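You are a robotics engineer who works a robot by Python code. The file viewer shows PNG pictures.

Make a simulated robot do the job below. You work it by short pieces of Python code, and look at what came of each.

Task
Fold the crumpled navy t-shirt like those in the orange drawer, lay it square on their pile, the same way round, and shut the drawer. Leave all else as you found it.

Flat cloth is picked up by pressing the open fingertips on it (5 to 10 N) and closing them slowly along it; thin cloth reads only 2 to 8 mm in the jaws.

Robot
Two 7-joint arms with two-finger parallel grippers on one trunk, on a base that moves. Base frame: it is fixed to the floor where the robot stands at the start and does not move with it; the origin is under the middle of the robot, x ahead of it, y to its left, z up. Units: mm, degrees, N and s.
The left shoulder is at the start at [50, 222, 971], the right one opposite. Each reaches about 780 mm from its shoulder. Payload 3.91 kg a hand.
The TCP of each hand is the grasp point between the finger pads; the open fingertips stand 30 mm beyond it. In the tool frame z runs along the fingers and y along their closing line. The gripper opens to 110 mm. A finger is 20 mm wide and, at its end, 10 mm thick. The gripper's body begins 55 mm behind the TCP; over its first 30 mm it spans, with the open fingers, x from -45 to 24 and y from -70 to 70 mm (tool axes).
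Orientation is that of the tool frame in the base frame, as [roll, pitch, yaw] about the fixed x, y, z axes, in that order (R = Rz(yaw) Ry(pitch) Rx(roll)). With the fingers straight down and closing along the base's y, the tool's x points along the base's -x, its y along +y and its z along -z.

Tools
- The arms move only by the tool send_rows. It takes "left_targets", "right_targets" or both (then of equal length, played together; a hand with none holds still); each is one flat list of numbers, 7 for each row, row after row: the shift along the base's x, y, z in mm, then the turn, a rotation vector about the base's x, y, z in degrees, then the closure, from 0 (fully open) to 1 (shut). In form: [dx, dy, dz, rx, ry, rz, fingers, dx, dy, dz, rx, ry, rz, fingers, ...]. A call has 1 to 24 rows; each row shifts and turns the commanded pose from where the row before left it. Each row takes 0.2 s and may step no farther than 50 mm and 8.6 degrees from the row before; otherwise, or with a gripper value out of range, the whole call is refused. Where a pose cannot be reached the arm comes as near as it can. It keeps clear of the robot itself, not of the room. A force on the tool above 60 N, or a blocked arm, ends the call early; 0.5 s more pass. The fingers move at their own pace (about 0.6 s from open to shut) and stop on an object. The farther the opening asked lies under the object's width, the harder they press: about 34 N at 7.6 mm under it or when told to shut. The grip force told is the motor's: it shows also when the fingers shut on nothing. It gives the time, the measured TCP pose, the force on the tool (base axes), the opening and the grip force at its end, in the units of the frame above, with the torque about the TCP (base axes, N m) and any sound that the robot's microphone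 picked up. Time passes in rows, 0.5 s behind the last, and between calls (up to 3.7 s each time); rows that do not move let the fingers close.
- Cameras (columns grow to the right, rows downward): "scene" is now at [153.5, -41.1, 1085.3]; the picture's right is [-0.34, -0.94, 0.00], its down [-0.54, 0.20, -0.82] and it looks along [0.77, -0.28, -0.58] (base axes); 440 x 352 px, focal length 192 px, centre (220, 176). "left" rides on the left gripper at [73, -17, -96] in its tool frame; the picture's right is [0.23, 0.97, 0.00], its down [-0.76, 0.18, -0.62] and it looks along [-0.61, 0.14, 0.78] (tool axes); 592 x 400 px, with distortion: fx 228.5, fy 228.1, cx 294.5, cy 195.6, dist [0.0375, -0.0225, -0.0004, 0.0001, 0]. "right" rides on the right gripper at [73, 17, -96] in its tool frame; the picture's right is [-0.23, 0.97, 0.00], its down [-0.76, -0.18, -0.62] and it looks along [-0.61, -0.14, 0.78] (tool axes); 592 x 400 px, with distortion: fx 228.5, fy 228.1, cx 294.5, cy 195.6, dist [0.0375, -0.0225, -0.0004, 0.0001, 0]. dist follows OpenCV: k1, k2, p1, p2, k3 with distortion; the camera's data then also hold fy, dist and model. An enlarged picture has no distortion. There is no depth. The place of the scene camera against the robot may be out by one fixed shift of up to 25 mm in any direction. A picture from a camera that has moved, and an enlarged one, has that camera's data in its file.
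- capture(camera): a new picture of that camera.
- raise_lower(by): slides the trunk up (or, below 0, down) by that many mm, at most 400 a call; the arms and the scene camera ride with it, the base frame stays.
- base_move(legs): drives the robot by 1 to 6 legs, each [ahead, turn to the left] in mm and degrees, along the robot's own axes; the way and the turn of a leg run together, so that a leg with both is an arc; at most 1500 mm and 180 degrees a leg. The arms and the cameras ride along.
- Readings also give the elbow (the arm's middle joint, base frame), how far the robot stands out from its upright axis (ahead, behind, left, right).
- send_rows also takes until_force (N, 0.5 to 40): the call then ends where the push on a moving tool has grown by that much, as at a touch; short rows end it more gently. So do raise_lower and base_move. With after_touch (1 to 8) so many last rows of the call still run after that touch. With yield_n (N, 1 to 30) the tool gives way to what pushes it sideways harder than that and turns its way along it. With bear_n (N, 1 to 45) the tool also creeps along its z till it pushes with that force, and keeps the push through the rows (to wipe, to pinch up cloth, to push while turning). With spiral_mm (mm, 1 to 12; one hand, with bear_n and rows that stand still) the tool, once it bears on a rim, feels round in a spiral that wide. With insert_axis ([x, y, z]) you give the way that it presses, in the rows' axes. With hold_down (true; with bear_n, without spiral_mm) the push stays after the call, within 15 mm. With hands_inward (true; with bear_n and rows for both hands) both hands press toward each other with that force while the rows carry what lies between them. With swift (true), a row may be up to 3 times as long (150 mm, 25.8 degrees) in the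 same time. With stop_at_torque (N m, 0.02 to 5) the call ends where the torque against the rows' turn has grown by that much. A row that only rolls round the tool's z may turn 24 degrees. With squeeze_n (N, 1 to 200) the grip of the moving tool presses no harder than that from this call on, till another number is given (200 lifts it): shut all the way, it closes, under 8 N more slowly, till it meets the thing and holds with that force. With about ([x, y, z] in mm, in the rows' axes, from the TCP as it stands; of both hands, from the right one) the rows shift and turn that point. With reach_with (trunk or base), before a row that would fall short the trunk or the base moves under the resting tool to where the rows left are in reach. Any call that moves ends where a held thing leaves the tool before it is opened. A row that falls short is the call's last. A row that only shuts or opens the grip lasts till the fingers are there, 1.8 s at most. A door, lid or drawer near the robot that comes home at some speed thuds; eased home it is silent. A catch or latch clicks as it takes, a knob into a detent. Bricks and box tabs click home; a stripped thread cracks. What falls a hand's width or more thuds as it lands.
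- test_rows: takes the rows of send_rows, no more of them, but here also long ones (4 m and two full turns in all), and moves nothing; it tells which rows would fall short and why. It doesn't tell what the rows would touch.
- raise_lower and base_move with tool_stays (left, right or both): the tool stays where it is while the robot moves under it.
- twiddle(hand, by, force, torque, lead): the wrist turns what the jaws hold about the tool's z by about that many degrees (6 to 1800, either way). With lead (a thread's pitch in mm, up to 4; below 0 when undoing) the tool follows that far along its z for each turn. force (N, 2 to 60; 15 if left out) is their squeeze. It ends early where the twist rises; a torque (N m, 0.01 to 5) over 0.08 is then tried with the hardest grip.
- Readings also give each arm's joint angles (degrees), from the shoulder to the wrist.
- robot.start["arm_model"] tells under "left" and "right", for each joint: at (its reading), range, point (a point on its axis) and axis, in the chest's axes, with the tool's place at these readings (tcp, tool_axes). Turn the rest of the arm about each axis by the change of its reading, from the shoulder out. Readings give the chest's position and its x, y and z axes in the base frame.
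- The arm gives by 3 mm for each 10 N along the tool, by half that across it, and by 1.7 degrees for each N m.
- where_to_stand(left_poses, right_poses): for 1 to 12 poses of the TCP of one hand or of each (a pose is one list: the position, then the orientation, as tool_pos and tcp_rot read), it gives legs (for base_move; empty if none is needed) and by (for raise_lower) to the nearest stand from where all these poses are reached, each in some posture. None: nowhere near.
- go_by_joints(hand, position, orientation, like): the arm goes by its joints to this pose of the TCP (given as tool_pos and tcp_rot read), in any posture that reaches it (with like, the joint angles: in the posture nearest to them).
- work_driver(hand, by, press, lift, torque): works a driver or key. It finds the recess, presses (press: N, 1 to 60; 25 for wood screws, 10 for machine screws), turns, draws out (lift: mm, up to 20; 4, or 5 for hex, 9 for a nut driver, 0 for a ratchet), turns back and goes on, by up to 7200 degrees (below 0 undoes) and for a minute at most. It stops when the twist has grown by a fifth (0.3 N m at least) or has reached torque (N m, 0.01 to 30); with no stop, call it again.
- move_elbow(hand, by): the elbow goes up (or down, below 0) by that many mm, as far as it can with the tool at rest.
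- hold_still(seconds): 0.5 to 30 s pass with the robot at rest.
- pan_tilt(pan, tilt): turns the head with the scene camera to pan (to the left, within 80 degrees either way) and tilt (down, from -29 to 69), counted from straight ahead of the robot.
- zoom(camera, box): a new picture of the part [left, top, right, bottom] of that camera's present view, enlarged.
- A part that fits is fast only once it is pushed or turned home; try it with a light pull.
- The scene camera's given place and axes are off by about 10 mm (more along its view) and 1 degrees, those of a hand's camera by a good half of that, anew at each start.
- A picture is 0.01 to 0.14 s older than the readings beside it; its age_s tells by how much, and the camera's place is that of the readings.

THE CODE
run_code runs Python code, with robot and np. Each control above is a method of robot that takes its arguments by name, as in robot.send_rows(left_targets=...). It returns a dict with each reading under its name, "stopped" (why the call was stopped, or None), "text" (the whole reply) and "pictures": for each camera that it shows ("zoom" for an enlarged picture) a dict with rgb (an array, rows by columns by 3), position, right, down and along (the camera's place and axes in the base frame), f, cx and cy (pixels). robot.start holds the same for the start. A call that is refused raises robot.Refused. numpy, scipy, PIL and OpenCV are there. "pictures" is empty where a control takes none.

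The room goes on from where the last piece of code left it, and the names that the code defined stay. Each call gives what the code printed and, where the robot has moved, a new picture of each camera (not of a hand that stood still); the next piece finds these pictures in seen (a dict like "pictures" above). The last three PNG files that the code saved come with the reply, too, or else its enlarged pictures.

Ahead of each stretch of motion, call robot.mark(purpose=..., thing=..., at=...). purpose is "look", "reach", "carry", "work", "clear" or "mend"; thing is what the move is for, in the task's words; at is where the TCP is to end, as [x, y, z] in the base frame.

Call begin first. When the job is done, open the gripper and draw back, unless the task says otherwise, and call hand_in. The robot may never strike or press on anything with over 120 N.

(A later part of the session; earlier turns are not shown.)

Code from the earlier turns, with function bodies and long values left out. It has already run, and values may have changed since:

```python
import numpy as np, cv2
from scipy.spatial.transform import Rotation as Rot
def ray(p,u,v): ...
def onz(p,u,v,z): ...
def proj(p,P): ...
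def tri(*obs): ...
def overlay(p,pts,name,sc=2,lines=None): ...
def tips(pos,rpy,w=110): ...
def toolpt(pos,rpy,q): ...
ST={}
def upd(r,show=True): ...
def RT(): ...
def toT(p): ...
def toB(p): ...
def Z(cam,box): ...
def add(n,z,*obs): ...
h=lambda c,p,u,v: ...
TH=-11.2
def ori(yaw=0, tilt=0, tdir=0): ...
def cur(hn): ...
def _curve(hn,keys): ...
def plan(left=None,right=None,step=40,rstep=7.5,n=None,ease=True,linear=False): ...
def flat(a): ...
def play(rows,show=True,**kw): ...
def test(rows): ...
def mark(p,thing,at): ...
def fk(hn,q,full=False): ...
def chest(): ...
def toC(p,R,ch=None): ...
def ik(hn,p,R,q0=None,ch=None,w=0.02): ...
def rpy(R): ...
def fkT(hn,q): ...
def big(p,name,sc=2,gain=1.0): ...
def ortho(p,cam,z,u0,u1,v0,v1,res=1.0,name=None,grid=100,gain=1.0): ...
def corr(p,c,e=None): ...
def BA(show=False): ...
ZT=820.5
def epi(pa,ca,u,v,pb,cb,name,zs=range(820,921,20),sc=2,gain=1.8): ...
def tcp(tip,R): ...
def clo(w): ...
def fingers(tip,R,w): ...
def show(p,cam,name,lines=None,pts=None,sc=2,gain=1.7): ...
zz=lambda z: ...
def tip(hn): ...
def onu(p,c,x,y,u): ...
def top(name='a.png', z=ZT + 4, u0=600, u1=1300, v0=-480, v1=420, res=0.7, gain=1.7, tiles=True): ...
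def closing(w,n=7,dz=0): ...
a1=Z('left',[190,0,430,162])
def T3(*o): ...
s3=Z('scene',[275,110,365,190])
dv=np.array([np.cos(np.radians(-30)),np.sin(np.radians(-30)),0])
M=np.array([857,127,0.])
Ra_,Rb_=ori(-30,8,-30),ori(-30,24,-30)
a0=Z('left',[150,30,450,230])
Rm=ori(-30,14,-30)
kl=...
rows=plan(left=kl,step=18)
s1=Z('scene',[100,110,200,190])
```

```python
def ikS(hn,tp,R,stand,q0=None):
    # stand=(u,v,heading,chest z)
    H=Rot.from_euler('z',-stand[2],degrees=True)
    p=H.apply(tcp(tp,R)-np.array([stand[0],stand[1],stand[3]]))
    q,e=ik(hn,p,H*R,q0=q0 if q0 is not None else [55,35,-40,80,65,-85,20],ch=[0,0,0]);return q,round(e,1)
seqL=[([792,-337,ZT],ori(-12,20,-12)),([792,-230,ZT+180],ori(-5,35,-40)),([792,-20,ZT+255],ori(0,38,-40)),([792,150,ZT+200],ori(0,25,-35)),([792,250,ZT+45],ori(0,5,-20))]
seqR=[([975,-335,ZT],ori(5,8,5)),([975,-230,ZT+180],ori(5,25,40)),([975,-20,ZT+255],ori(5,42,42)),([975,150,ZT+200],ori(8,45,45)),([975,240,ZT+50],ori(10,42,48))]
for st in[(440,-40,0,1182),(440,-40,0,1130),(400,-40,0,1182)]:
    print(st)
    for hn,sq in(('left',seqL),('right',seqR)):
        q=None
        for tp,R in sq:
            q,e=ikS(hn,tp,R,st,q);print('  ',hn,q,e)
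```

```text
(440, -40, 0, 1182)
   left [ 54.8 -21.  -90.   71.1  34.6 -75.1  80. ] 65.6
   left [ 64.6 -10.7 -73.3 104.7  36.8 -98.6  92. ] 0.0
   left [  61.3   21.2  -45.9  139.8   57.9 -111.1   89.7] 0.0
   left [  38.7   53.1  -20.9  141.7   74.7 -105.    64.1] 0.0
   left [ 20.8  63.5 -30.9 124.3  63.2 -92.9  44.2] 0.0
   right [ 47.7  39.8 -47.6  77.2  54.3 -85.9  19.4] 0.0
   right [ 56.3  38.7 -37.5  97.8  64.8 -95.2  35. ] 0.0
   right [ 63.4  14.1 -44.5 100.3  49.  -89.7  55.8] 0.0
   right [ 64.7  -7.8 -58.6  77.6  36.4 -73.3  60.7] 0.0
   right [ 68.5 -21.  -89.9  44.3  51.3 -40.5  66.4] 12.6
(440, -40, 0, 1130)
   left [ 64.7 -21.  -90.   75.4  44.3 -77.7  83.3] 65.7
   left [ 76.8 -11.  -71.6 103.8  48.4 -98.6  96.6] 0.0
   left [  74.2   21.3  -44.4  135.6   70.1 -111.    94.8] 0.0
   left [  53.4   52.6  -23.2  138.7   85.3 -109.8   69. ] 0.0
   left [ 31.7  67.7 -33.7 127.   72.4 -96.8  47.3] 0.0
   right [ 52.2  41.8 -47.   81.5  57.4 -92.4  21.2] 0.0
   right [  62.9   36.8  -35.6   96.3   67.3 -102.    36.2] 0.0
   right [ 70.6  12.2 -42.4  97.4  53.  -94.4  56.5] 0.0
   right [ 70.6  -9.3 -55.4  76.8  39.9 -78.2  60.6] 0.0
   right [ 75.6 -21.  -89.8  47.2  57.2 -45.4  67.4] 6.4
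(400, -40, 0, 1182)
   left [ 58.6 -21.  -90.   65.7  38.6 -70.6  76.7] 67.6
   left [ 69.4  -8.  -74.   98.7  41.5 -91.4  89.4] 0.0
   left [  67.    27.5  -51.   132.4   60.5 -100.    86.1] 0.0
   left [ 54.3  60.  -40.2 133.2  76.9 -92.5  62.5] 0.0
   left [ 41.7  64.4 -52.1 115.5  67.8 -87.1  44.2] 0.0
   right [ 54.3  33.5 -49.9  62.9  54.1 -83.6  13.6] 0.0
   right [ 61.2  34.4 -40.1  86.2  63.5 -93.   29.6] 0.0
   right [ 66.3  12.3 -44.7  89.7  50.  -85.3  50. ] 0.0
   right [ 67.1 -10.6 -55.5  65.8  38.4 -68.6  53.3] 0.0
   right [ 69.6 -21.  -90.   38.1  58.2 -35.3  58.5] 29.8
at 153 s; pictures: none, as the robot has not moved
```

```python
for st in[(400,-40,-20,1182),(400,-40,-28,1182),(380,-70,-22,1182)]:
    print(st)
    for hn,sq in(('left',[([792,-337,ZT],ori(-5,12,-5))]+seqL[1:3]),('right',[([975,-335,ZT],ori(0,16,0))]+seqR[1:3])):
        q=None
        for tp,R in sq:
            q,e=ikS(hn,tp,R,st,q);print('  ',hn,q,e)
for st in[(400,-40,22,1182),(400,-40,30,1182),(380,-70,28,1182)]:
    print(st)
    for hn,sq in(('left',seqL[2:]),('right',seqR[2:4]+[([975,240,ZT+50],ori(8,28,45))])):
        q=None
        for tp,R in sq:
            q,e=ikS(hn,tp,R,st,q);print('  ',hn,q,e)
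```

```text
(400, -40, -20, 1182)
   left [ 61.7 -21.  -76.7  46.8  43.  -86.   80.9] 0.1
   left [  62.1   10.1  -64.8  115.5   36.3 -104.5   96.3] 0.0
   left [ 72.4  54.2 -48.3 142.   75.1 -98.1  98.3] 23.0
   right [ 64.3   3.  -57.3  37.1  48.3 -70.6   8.2] 0.0
   right [ 73.    3.4 -48.6  57.1  59.8 -87.6  16.1] 0.0
   right [ 73.2 -14.3 -49.5  63.4  51.5 -76.6  36.3] 0.0
(400, -40, -28, 1182)
   left [ 53.3 -11.5 -63.1  60.2  29.8 -95.   81.4] 0.0
   left [  52.8   13.8  -55.   122.3   29.4 -113.    92.9] 0.0
   left [ 74.3  65.2 -46.  142.   84.1 -97.4  98.7] 44.0
   right [ 71.9 -16.6 -55.9   8.   50.2 -60.3  -4.7] 9.0
   right [ 78.1 -10.8 -48.7  39.2  59.2 -83.5   7.5] 0.0
   right [ 84.2 -21.  -64.9  50.2  70.2 -64.8  33.5] 0.0
(380, -70, -22, 1182)
   left [ 53.8 -12.9 -64.3  59.   30.6 -93.4  76.8] 0.0
   left [  50.4   12.2  -51.6  120.7   29.  -110.5   84.2] 0.0
   left [ 55.8  61.9 -29.1 142.   77.3 -98.   87.8] 23.0
   right [ 72.1 -14.1 -55.5   8.1  49.6 -61.2  -0.9] 3.9
   right [ 77.3  -7.4 -48.6  42.1  58.  -83.5  12.1] 0.0
   right [ 83.8 -21.  -61.6  46.2  65.4 -65.3  34.6] 0.0
(400, -40, 22, 1182)
   left [  62.6   -0.1  -52.3  114.1   52.4 -100.2   66.1] 0.0
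   left [  58.    21.8  -44.3  113.4   63.5 -104.5   47.2] 0.0
   left [ 52.   27.7 -55.5  94.1  56.  -99.4  29.7] 0.0
   right [ 52.8  40.  -28.3 112.7  52.5 -93.   59.7] 0.0
   right [ 56.8  16.7 -44.6  94.   33.4 -81.4  63.4] 0.0
   right [ 61.3  -6.9 -51.1  45.9  32.1 -68.8  55.1] 0.0
(400, -40, 30, 1182)
   left [ 63.9  -7.1 -55.2 107.5  53.1 -96.8  61.3] 0.0
   left [  61.6   13.   -49.2  105.5   62.8 -102.1   42.7] 0.0
   left [ 57.1  17.3 -61.   84.9  55.9 -97.6  25.5] 0.0
   right [ 43.8  50.9 -18.2 119.8  55.9 -93.4  62.8] 0.0
   right [ 51.6  26.1 -38.4 102.7  33.2 -85.1  66. ] 0.0
   right [ 55.7   5.3 -47.3  61.4  30.1 -74.9  59.9] 0.0
(380, -70, 28, 1182)
   left [ 64.4  -1.6 -52.4 106.3  55.7 -95.4  57.5] 0.0
   left [  62.4   17.2  -47.4  101.5   64.4 -100.3   37.8] 0.0
   left [ 58.4  19.4 -59.2  79.2  56.7 -95.9  20.3] 0.0
   right [ 51.7  42.9 -26.2 111.3  51.2 -92.8  60.8] 0.0
   right [ 57.1  19.4 -42.3  90.9  32.5 -80.6  63.7] 0.0
   right [ 64.1  -5.6 -47.6  38.1  31.8 -66.   53.5] 0.0
at 153 s; pictures: none, as the robot has not moved
```

```python
def stand():
    c,A=chest();return np.round([*toT(c)[:2],np.degrees(np.arctan2(A[0,1],A[0,0]))-TH,c[2]],1)
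print(stand())
RLh=ori(-5,14,-5);RRh=ori(0,17,0)
tLh=np.array([794,-340,ZT]);tRh=np.array([974,-338,ZT])
mark('reach','navy t-shirt: hem',tcp(tLh,RLh))
r=upd(robot.base_move(legs=[[108,-22.5]]),False);print(stand())
rows=plan(left=[(tcp(tLh+zz(60),RLh),RLh,clo(56))],right=[(tcp(tRh+zz(60),RRh),RRh,clo(62))],step=30);t=test(rows)
```

```text
[ 297.   -40.6    0.3 1181.8]
[ 401.7  -60.7  -22.7 1181.8]
13 rows: left hand would fall short: row 12 (row 12: the arm would meet the other arm; short by 9.0 mm and 2.0 degrees; another posture of the arm reaches the last pose; with reach_with the robot looks for a place from which the rows are in reach)
at 155 s; pictures: scene, right, left
```

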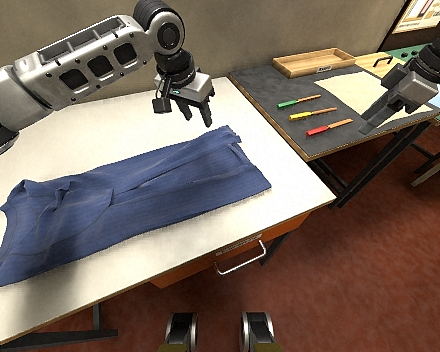

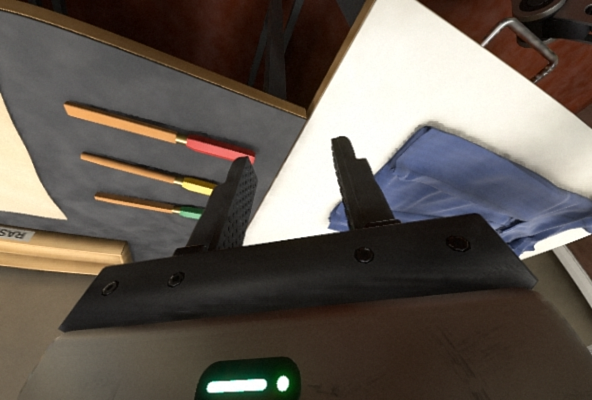

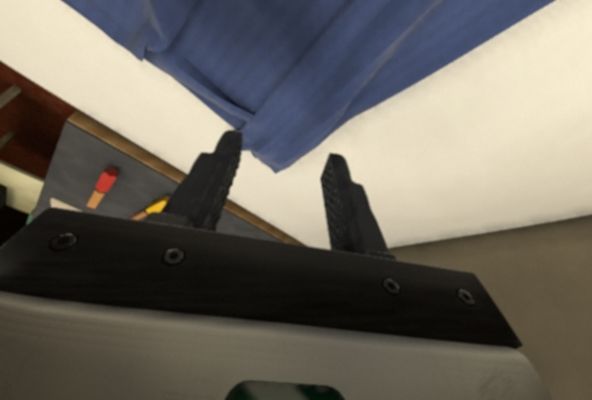

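```python
RLh=ori(-3,16,-3);RRh=ori(12,16,12)
tLh=np.array([787,-340,ZT]);tRh=np.array([979,-338,ZT])
kl=[(tcp([810,-260,930],RLh),ori(-25,17,-30)),(tcp(tLh+zz(60),RLh),RLh,clo(56))]
kr=[(tcp([950,-450,945],RRh),ori(22,16,22)),(tcp(tRh+zz(60),RRh),RRh,clo(62))]
rows=plan(left=kl,right=kr,step=30);t=test(rows)
t2=test(plan(left=kl+[(tcp(tLh,RLh),RLh)],right=kr+[(tcp(tRh,RRh),RRh)],step=30))
if 'every row' in t['text']:
    r=play(rows)
    a1=Z('left',[150,10,420,192]);a2=Z('right',[160,10,430,192])
    show(a1,'left','a.png',fingers(tLh+zz(6),RLh,56));show(a2,'right','b.png',fingers(tRh+zz(6),RRh,62))
```

```text
15 rows: every row is in reach
17 rows: left hand would fall short: row 13, 14 (row 13: the arm would meet the other arm; short by 7.0 mm and 1.0 degrees; another posture of the arm reaches the last pose; with reach_with the robot looks for a place from which the rows are in reach)
right hand would fall short: row 15 (row 15: the arm would meet the other arm; short by 21.0 mm and 1.0 degrees; another posture of the arm reaches the last pose; with reach_with the robot looks for a place from which the rows are in reach)
t=160.4 stop=None
 left: T[ 779.3 -336.4  910.8] rot[179.9, 16.0, 165.3] F[-1.3, -1.1, 1.2] w56.5 g0.0 q[67.2, -10.5, -78.4, 69.1, 47.3, -97.2, 93.4]
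 right: T[ 971.2 -340.2  908.7] rot[179.9, 16.0, -179.1] F[-1.1, -0.5, 0.3] w61.7 g0.1 q[89.5, -0.2, -119.0, 36.4, 114.3, -56.8, -2.0]
 chest [382.5, -137.9, 1181.0] xyh [382.8, -139.3, -33.7]
  ["left joints allow a turn about the tool's z of: [270.0, -90.0]", "right joints allow a turn about the tool's z of: [180.0, -40.0]"]
at 160 s; pictures: scene, right, left, a.png, b.png
```

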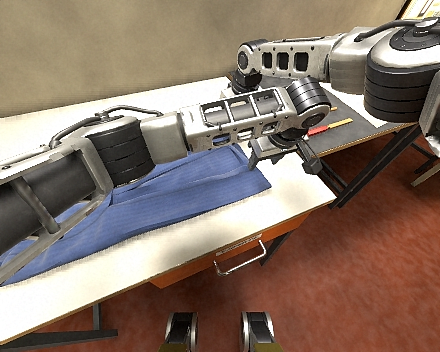

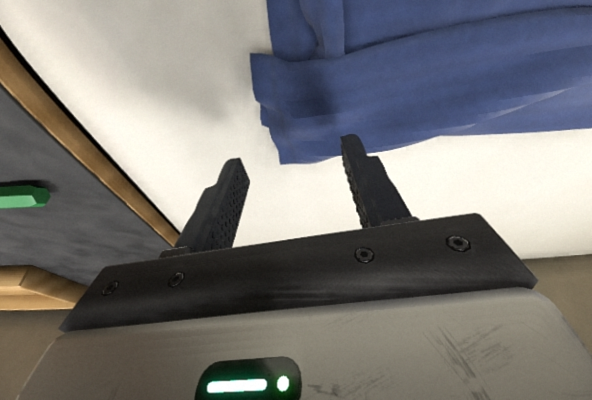

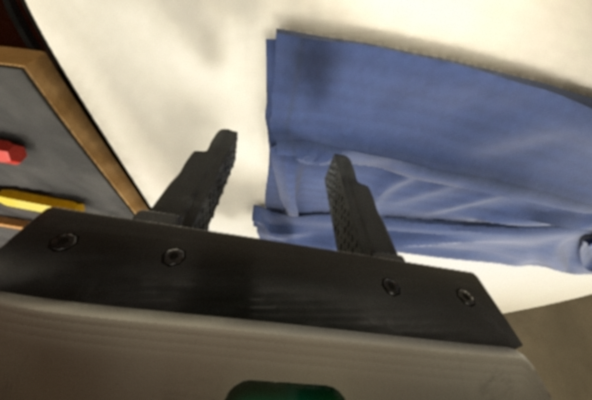

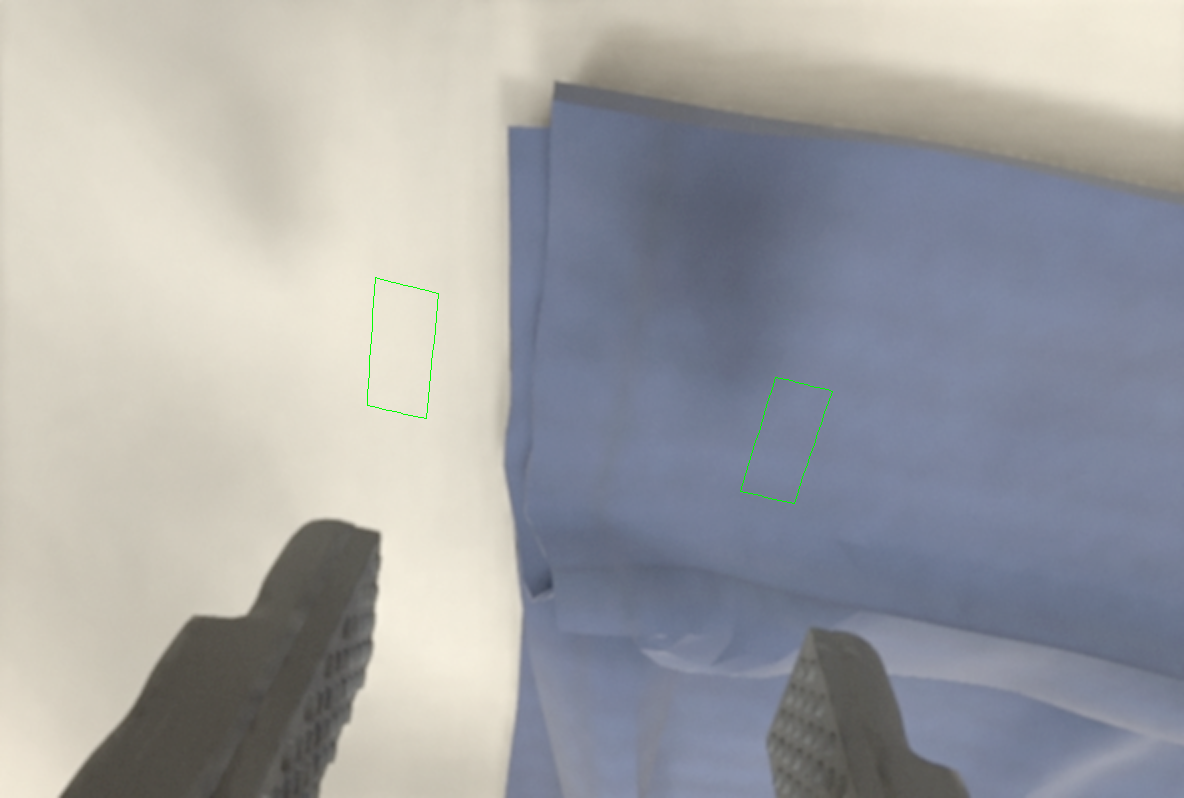

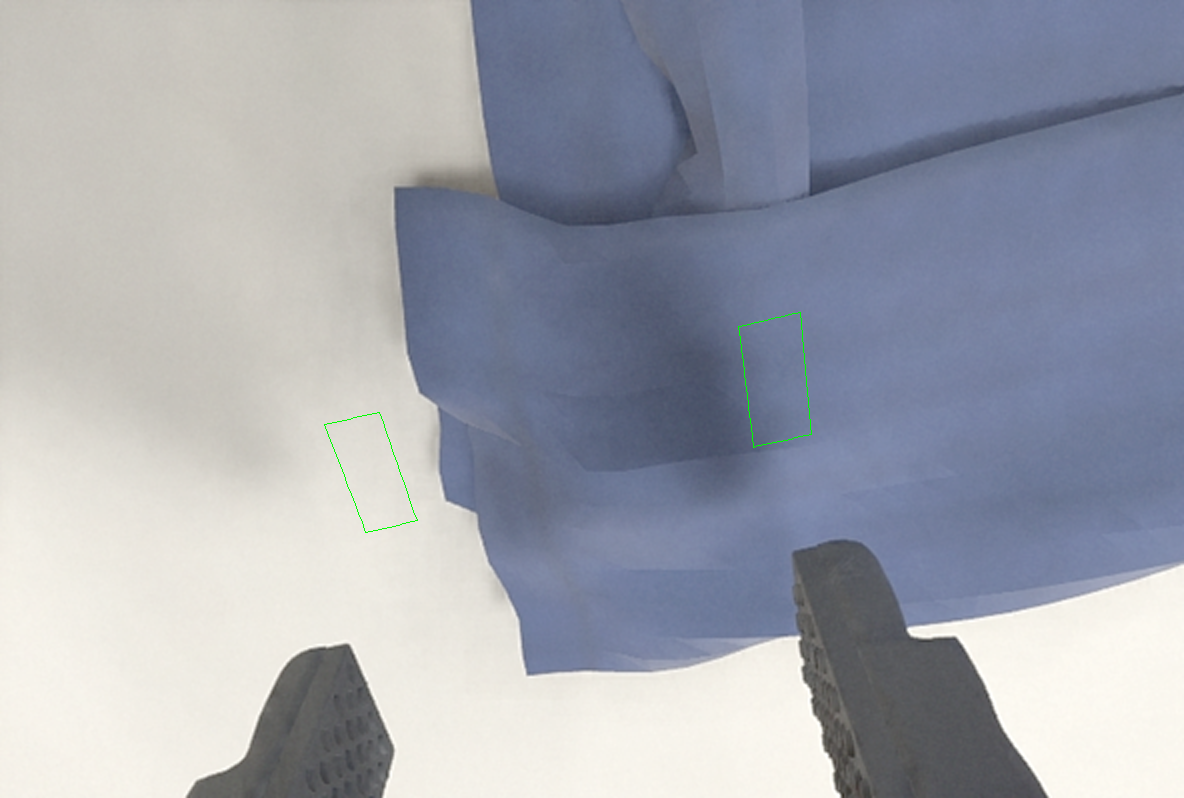

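```python
def lift1(RL_,RR_):
    return ([(tcp([788,-300,ZT+90],RL_),ori(-10,26,-30)),(tcp([790,-215,ZT+190],ori(-5,35,-45)),ori(-5,35,-45))],
            [(tcp([977,-298,ZT+90],RR_),ori(22,30,35)),(tcp([975,-215,ZT+190],ori(15,36,42)),ori(15,36,42))])
for RL_,RR_ in[(ori(-3,16,-3),ori(12,16,12)),(ori(-14,16,-14),ori(24,26,24)),(ori(-20,16,-20),ori(30,29,30))]:
    kl=[(tcp(tLh+zz(3),RL_),RL_)];kr=[(tcp(tRh+zz(4),RR_),RR_)]
    t=test(plan(left=kl,right=kr,step=12))
    a,b=lift1(RL_,RR_);t=test(plan(left=kl+a,right=kr+b,step=20))
```

```text
6 rows: every row is in reach
17 rows: every row is in reach
6 rows: every row is in reach
17 rows: every row is in reach
6 rows: every row is in reach
17 rows: every row is in reach
at 160 s; pictures: scene
```

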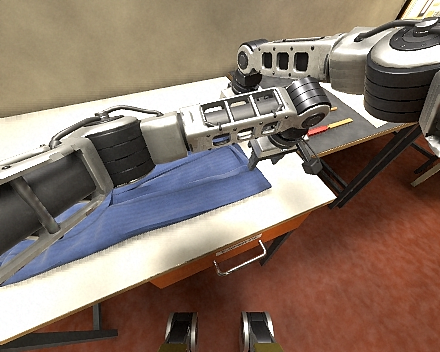

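```python
def roll(a,R): return Rot.from_euler('x',a,degrees=True)*R
RLh=roll(4.5,ori(-3,16,-3));RRh=roll(4.5,ori(12,17,12))
tLh=np.array([788,-337,ZT+3.6]);tRh=np.array([976,-334,ZT+4])
rows=plan(left=[(tcp(tLh,RLh),RLh,clo(54))],right=[(tcp(tRh,RRh),RRh,clo(64))],step=11)
r=play(rows)
def closing2(w,w1,n=6,dz=0): return np.array([[0,0,dz/n,0,0,0,clo(w+(w1-w)*(i+1)/n)] for i in range(n)]+[[0,0,0,0,0,0,clo(w1)]])
a1=Z('left',[170,60,400,215]);a2=Z('right',[185,70,415,225]);big(a1,'a.png',1,1.8);big(a2,'b.png',1,1.8)
```

```text
t=162.0 stop=None
 left: T[ 778.9 -339.   853.8] rot[175.4, 15.9, 164.2] F[-0.5, 0.5, 3.1] w53.3 g0.0 q[63.1, -15.0, -82.3, 57.7, 44.4, -92.6, 90.2]
 right: T[ 966.9 -337.8  855.1] rot[175.6, 17.6, 179.6] F[-0.4, -1.5, 2.6] w64.9 g0.0 q[81.3, -0.7, -115.0, 30.3, 114.4, -53.0, -7.7]
 chest [382.2, -137.7, 1181.1] xyh [382.8, -139.3, -33.7]
  ["left joints allow a turn about the tool's z of: [270.0, -90.0]", "right joints allow a turn about the tool's z of: [180.0, 0.0]"]
at 162 s; pictures: scene, right, left, a.png, b.png
```

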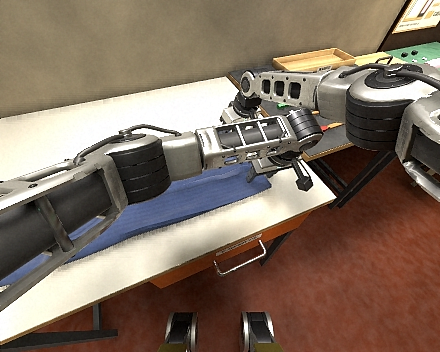

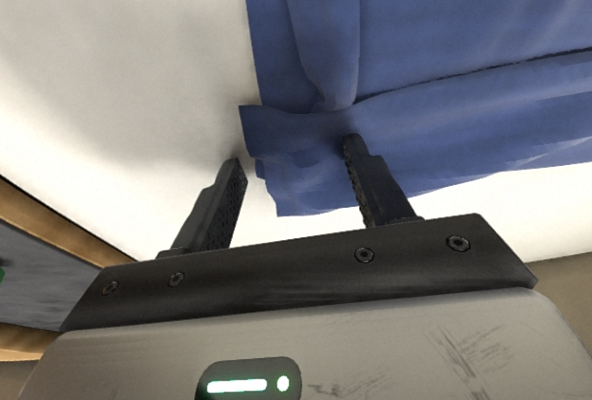

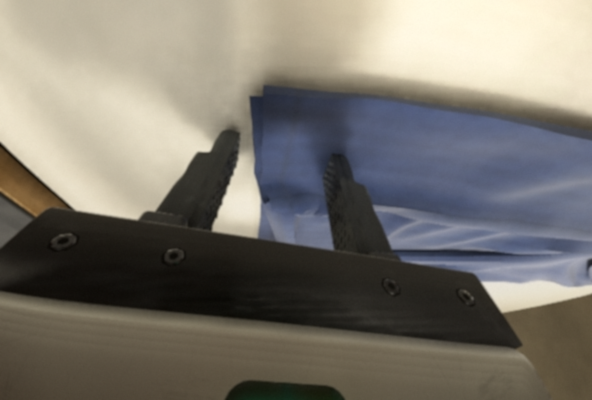

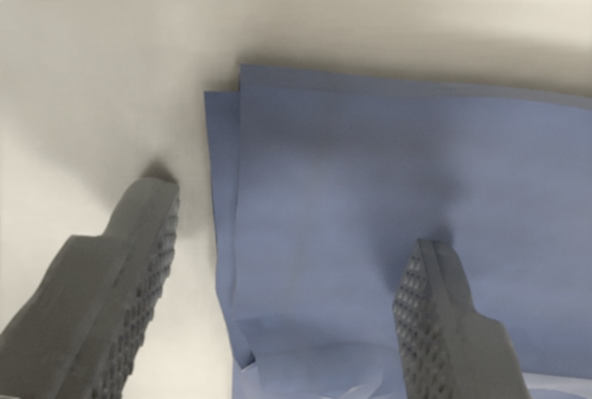

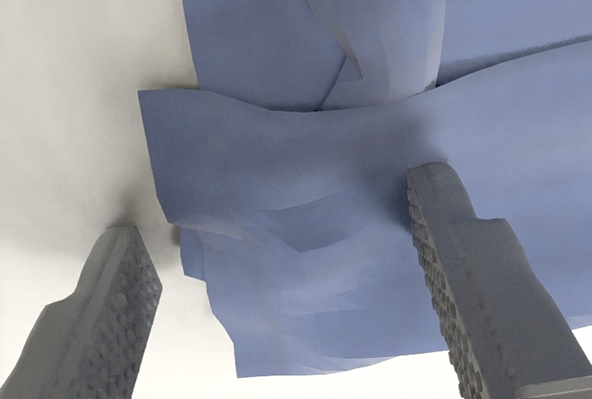

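```python
mark('work','navy t-shirt: pinch the hem',cur('left')[0])
cl=np.vstack([[0,0,-2.5,0,0,0,clo(54)],closing2(54,2,6,-1.5)]);cr=np.vstack([[0,0,-2.5,0,0,0,clo(64)],closing2(64,2,6,-1.5)])
r=play({'left':cl,'right':cr})
a1=Z('left',[190,70,390,205]);a2=Z('right',[200,80,400,215]);big(a1,'a.png',2,1.8);big(a2,'b.png',2,1.8)
```

```text
t=169.9 stop=None
 left: T[ 779.1 -338.8  854.4] rot[175.3, 15.9, 164.1] F[-1.0, 1.6, 11.4] w6.7 g19.3 q[63.1, -15.3, -82.1, 57.1, 44.4, -92.5, 89.7]
 right: T[ 967.3 -336.7  855.8] rot[175.0, 18.3, 179.1] F[0.1, 1.2, 8.7] w8.0 g13.8 q[81.1, -0.4, -114.3, 30.5, 114.4, -52.4, -7.7]
 chest [381.3, -136.6, 1181.0] xyh [382.8, -139.3, -33.7]
  ["left joints allow a turn about the tool's z of: [270.0, -90.0]", "right joints allow a turn about the tool's z of: [180.0, -20.0]"]
at 170 s; pictures: scene, right, left, a.png, b.png
```

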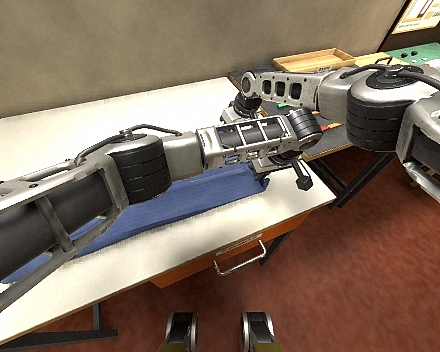

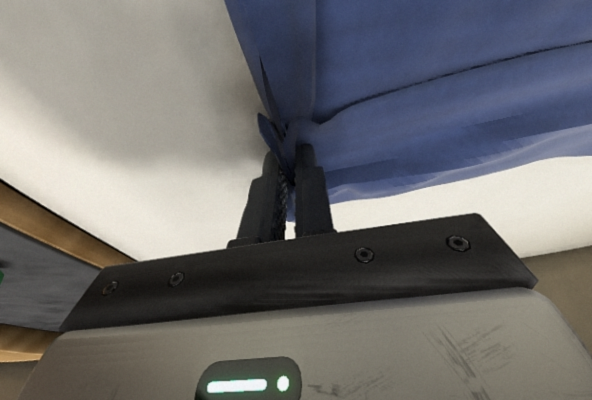

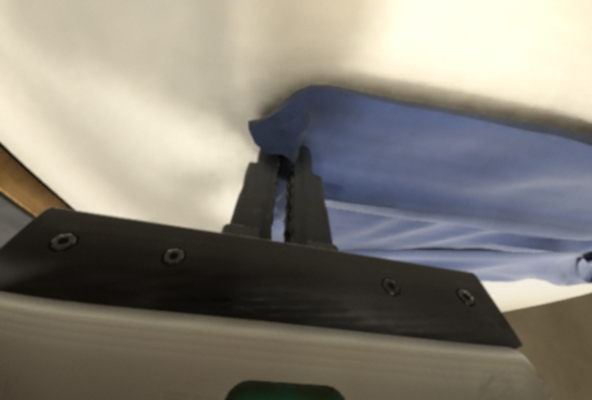

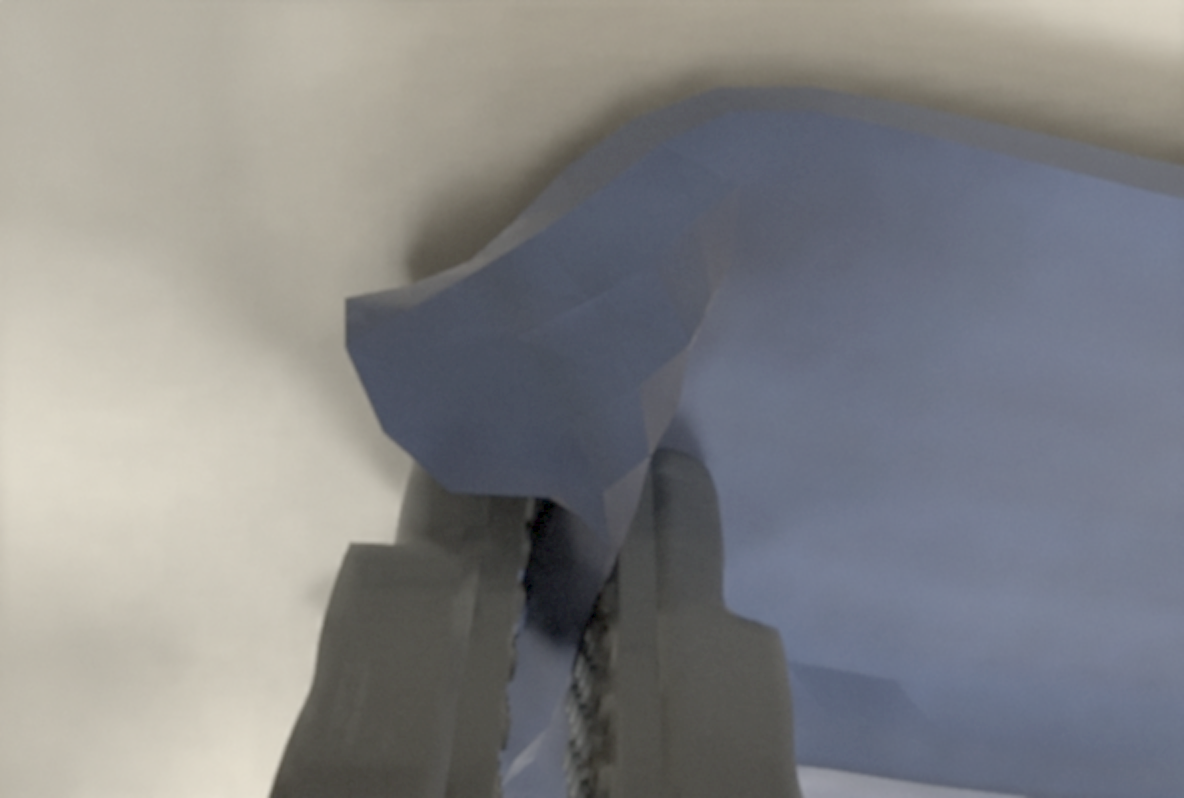

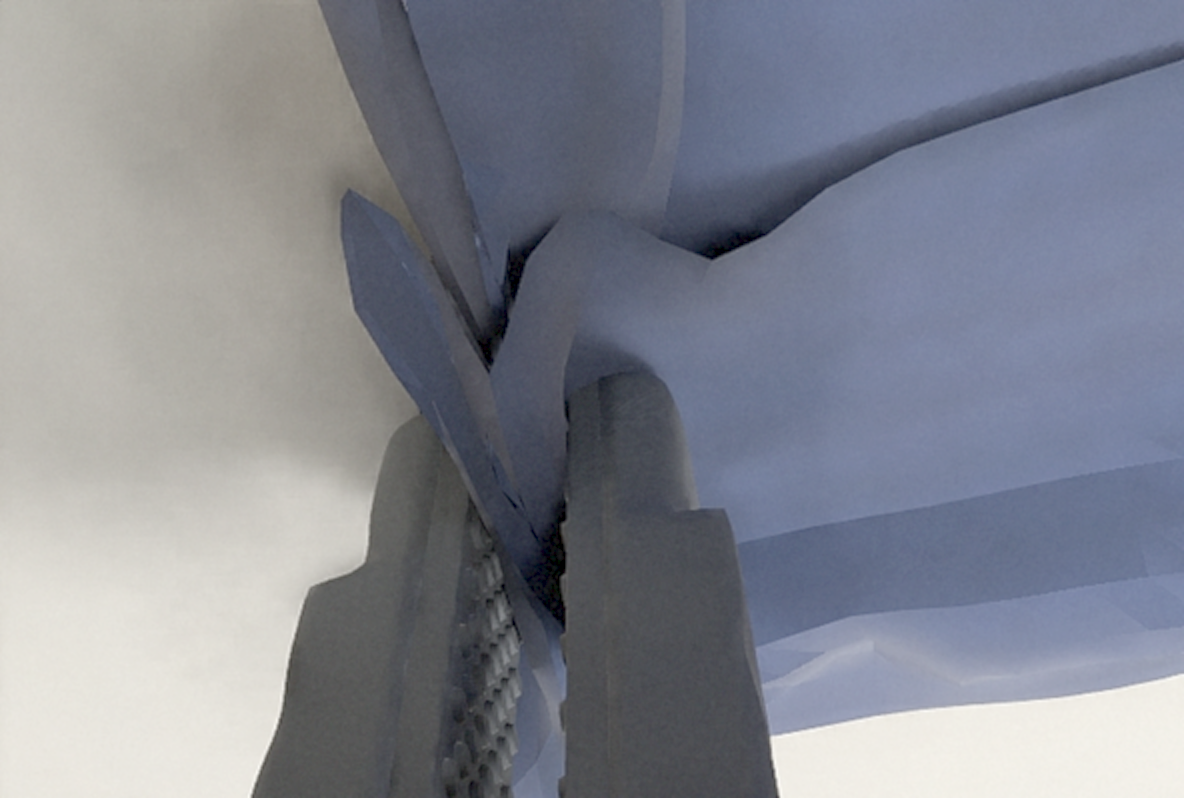

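```python
RLa=ori(-5,36,-48);RRa=ori(14,38,42)
kl=[(tcp([788,-300,ZT+90],ori(-5,24,-28)),ori(-5,24,-28)),(tcp([789,-215,ZT+185],RLa),ori(-5,33,-44)),(tcp([790,-135,ZT+225],RLa),RLa)]
kr=[(tcp([976,-298,ZT+90],ori(14,28,35)),ori(14,28,35)),(tcp([975,-215,ZT+185],RRa),ori(14,35,42)),(tcp([975,-135,ZT+225],RRa),RRa)]
rows=plan(left=kl,right=kr,step=24);t=test(rows)
for hd in(-22,0,12,24):print(hd,ikS('left',[790,-135,ZT+225],RLa,(401,-60,hd,1181)),ikS('right',[975,-135,ZT+225],RRa,(401,-60,hd,1181)))
mark('work','navy t-shirt: fold the hem over to the shoulders',kl[-1][0])
if 'every row' in t['text']: r=play(rows)
```

```text
15 rows: every row is in reach
-22 (array([  53.4,   27.7,  -42. ,  138.8,   50.1, -113. ,   92.5]), np.float64(0.0)) (array([ 72.1,  -4.8, -50.3,  65.2,  58.9, -78.6,  19.4]), np.float64(0.0))
0 (array([  56. ,    4.6,  -50.6,  120.5,   43.9, -106.9,   76.1]), np.float64(0.0)) (array([ 62.1,  25.4, -41.4,  94. ,  58.1, -86.2,  33.7]), np.float64(0.0))
12 (array([  58.7,   -5.3,  -55.9,  110.5,   45.1, -100.9,   70. ]), np.float64(0.0)) (array([ 53.7,  42.3, -32.4, 106.5,  60.8, -87.8,  39.6]), np.float64(0.0))
24 (array([ 60.7, -15.2, -60.3, 100.8,  47.3, -95.3,  63.5]), np.float64(0.0)) (array([ 37.9,  62. , -17.8, 117.1,  67.2, -83.8,  45.1]), np.float64(0.0))
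t=173.4 stop=None
 left: T[ 777.7 -122.1 1065.5] rot[-153.7, 25.2, 169.7] F[-1.8, -0.7, 1.2] w6.3 g17.1 q[65.6, 38.8, -55.5, 139.9, 57.5, -100.3, 102.3]
 right: T[ 961.2 -148.8 1063.2] rot[160.6, 32.6, 177.1] F[0.1, -0.3, -1.7] w7.3 g12.0 q[106.2, 0.0, -110.4, 64.3, 118.4, -42.4, 19.9]
 chest [382.5, -138.1, 1181.9] xyh [382.8, -139.3, -33.7]
  ["left joints allow a turn about the tool's z of: [290.0, -80.0]", "right joints allow a turn about the tool's z of: [170.0, -190.0]"]
at 174 s; pictures: scene, right, left
```

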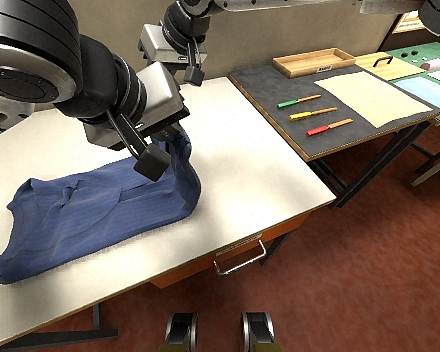

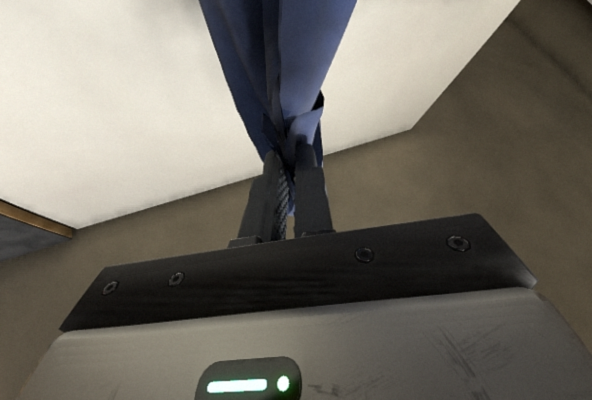

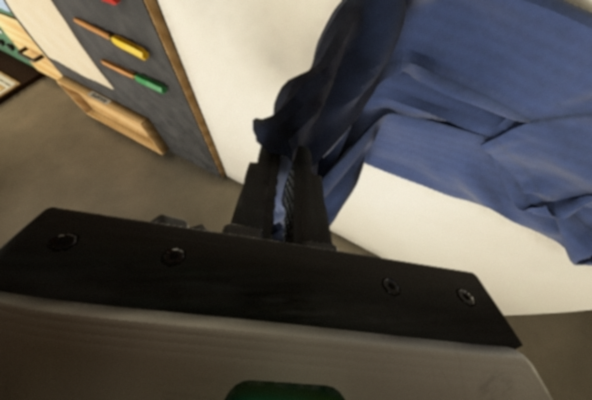

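```python
r=upd(robot.base_move(legs=[[0,44]],tool_stays='both'));print(stand(),tip('left'),tip('right'))
_=top(z=ZT+7,u0=550,u1=1250)
```

```text
t=184.7 stop=stopped in leg 1: the robot was blocked (trunk on something outside, right, 0.71 m up); the commanded pose is now the measured one
 left: T[ 778.1 -118.2 1064.9] rot[-153.6, 25.4, 170.2] F[-0.9, -3.4, 2.5] w6.3 g16.7 q[73.1, -4.5, -69.6, 104.6, 58.0, -84.3, 74.9]
 right: T[ 961.1 -143.6 1063.3] rot[160.8, 32.7, 177.9] F[-1.2, -2.3, -0.6] w7.3 g11.6 q[140.6, 60.1, -146.0, 113.8, 90.4, -38.2, 55.1]
 chest [381.2, -138.4, 1181.3] xyh [380.8, -136.5, 9.1]
  ['the trunk leant on something, up to 35 N', 'hardest press of base, trunk or arm so far: 35 N', 'stops so far: 1', 'stopped in leg 1: the robot was blocked (trunk on something outside, right, 0.71 m up); the commanded pose is now the measured one']
[ 400.8  -61.7   20.4 1181.3] [ 789.9 -131.3 1040.6] [ 974.6 -131.4 1039.5]
at 185 s; hardest press of base, trunk or arm so far: 35 N; pictures: scene, right, left, a.png
```

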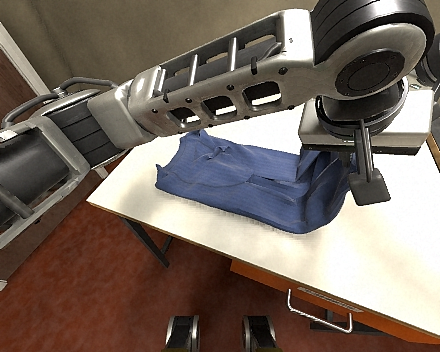

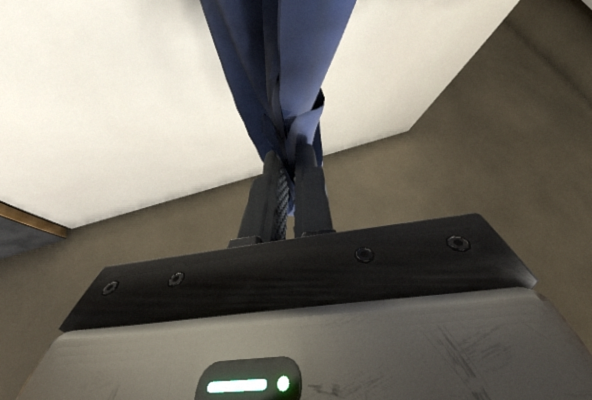

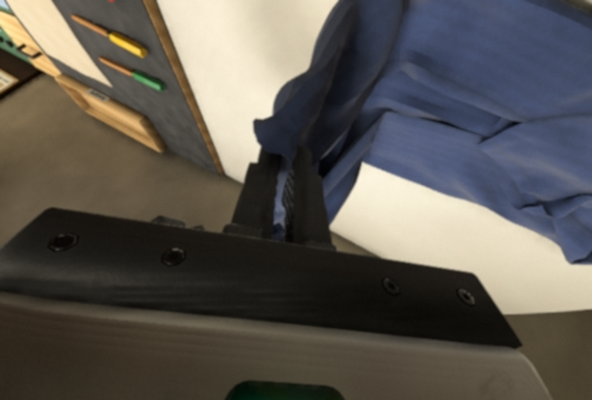

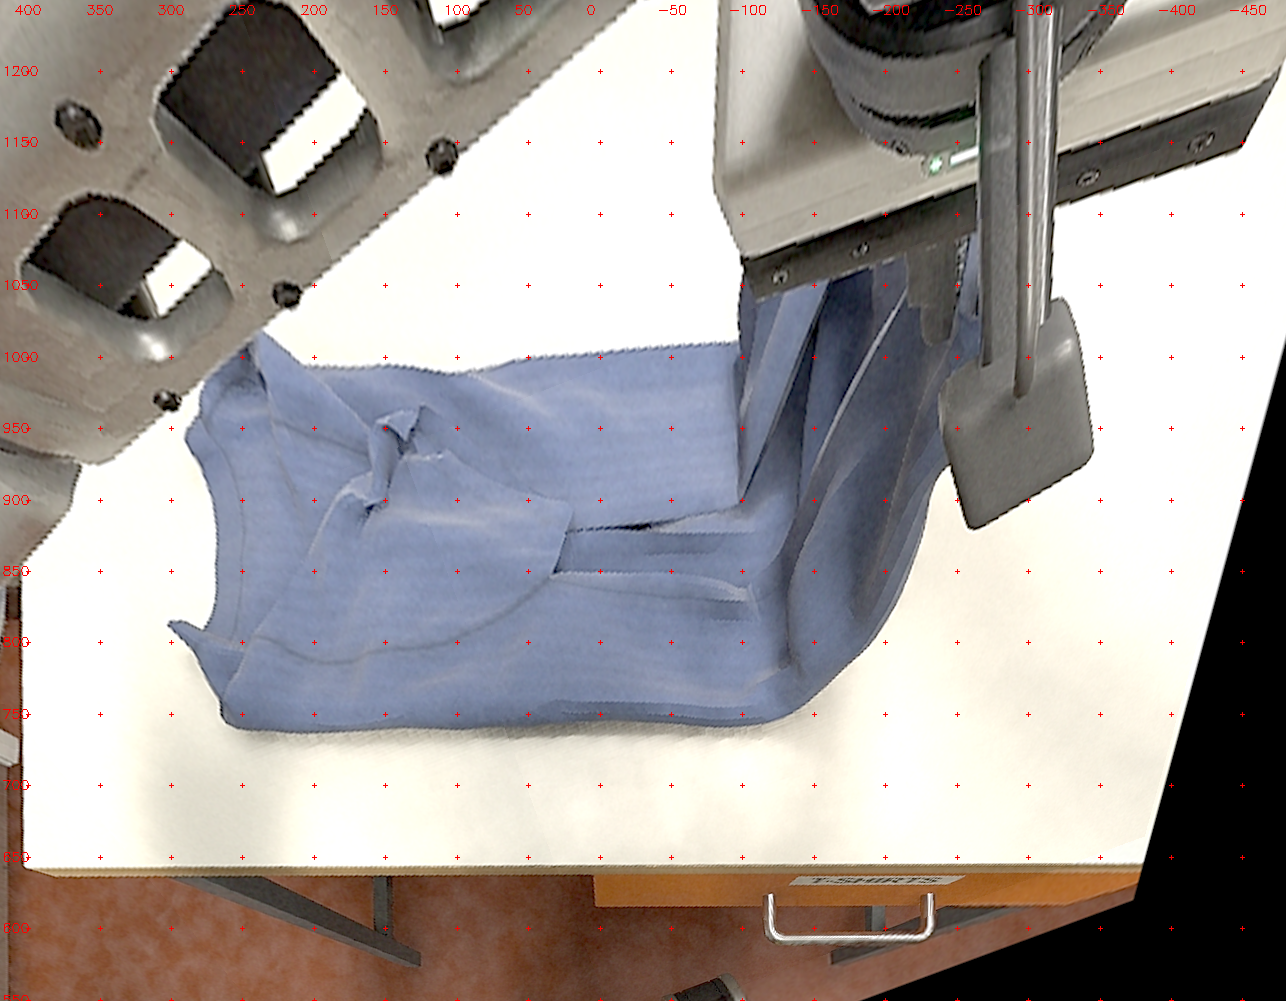

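```python
mark('mend','room between trunk and drawer handle',cur('left')[0])
r=upd(robot.base_move(legs=[[-25,0]],tool_stays='both'));print(stand(),ST['right_elbow'],ST['left_elbow'])
RLz=ori(0,6,-10);RRz=ori(10,32,46)
kl=[(tcp([790,-45,ZT+240],ori(-3,32,-45)),ori(-3,32,-45)),(tcp([790,85,ZT+205],ori(0,22,-40)),ori(0,22,-40)),(tcp([790,170,ZT+120],RLz),ori(0,12,-25)),(tcp([790,203,ZT+55],RLz),RLz)]
kr=[(tcp([974,-45,ZT+240],RRa),ori(13,38,44)),(tcp([972,85,ZT+205],ori(12,36,45)),ori(12,36,45)),(tcp([970,170,ZT+120],RRz),ori(11,34,46)),(tcp([968,203,ZT+58],RRz),RRz)]
rows=plan(left=kl,right=kr,step=24);t=test(rows)
```

```text
t=186.1 stop=None
 left: T[ 778.7 -117.9 1064.6] rot[-153.5, 25.3, 170.3] F[0.8, -1.1, 1.3] w6.3 g16.9 q[73.3, -3.9, -68.5, 100.3, 59.2, -82.6, 70.5]
 right: T[ 961.6 -142.4 1061.9] rot[160.8, 32.5, 177.9] F[-1.4, -2.0, -2.0] w7.3 g11.5 q[136.1, 56.6, -143.2, 107.8, 94.3, -36.8, 51.7]
 chest [357.4, -142.1, 1181.3] xyh [357.1, -146.7, 9.4]
  ['the trunk leant on something, up to 12 N', 'hardest press of base, trunk or arm so far: 35 N', 'stops so far: 1']
[ 378.2  -70.    20.4 1181.3] [611.0, -571.0, 1296.0] [659.0, 92.0, 1104.0]
20 rows: every row is in reach
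at 186 s; hardest press of base, trunk or arm so far: 35 N; pictures: scene
```

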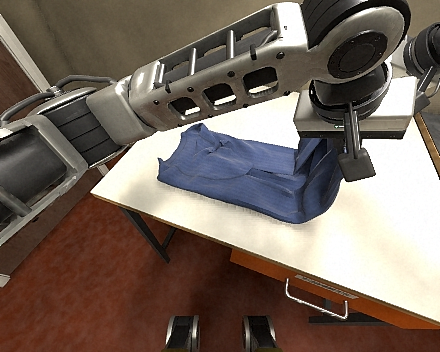

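```python
mark('work','navy t-shirt: fold the hem over to the shoulders',kl[-1][0])
r=play(rows);print(tip('left'),tip('right'))
_=top(z=ZT+12,u0=550,u1=1250)
a1=Z('left',[150,0,592,280]);a2=Z('right',[100,0,592,280]);big(a1,'b.png',2,1.6);big(a2,'c.png',2,1.6)
```

```text
t=190.8 stop=None
 left: T[786.4 203.1 905.4] rot[-178.9, 6.1, 168.8] F[2.6, -0.4, -1.2] w6.3 g16.5 q[63.6, 30.4, -70.3, 93.3, 64.9, -90.9, 37.1]
 right: T[956.7 191.4 903.7] rot[159.7, 25.7, 174.3] F[-1.0, -1.8, 1.4] w7.3 g11.9 q[88.5, -3.4, -118.5, 47.4, 90.6, -39.5, 69.0]
 chest [356.9, -142.2, 1181.6] xyh [357.0, -146.8, 9.4]
  ["left joints allow a turn about the tool's z of: [210.0, -150.0]", "right joints allow a turn about the tool's z of: [100.0, -240.0]", 'hardest press of base, trunk or arm so far: 35 N', 'stops so far: 1']
[789.6 202.5 875.6] [967.8 202.9 878.3]
at 191 s; hardest press of base, trunk or arm so far: 35 N; pictures: scene, right, left, a.png, b.png, c.png
```

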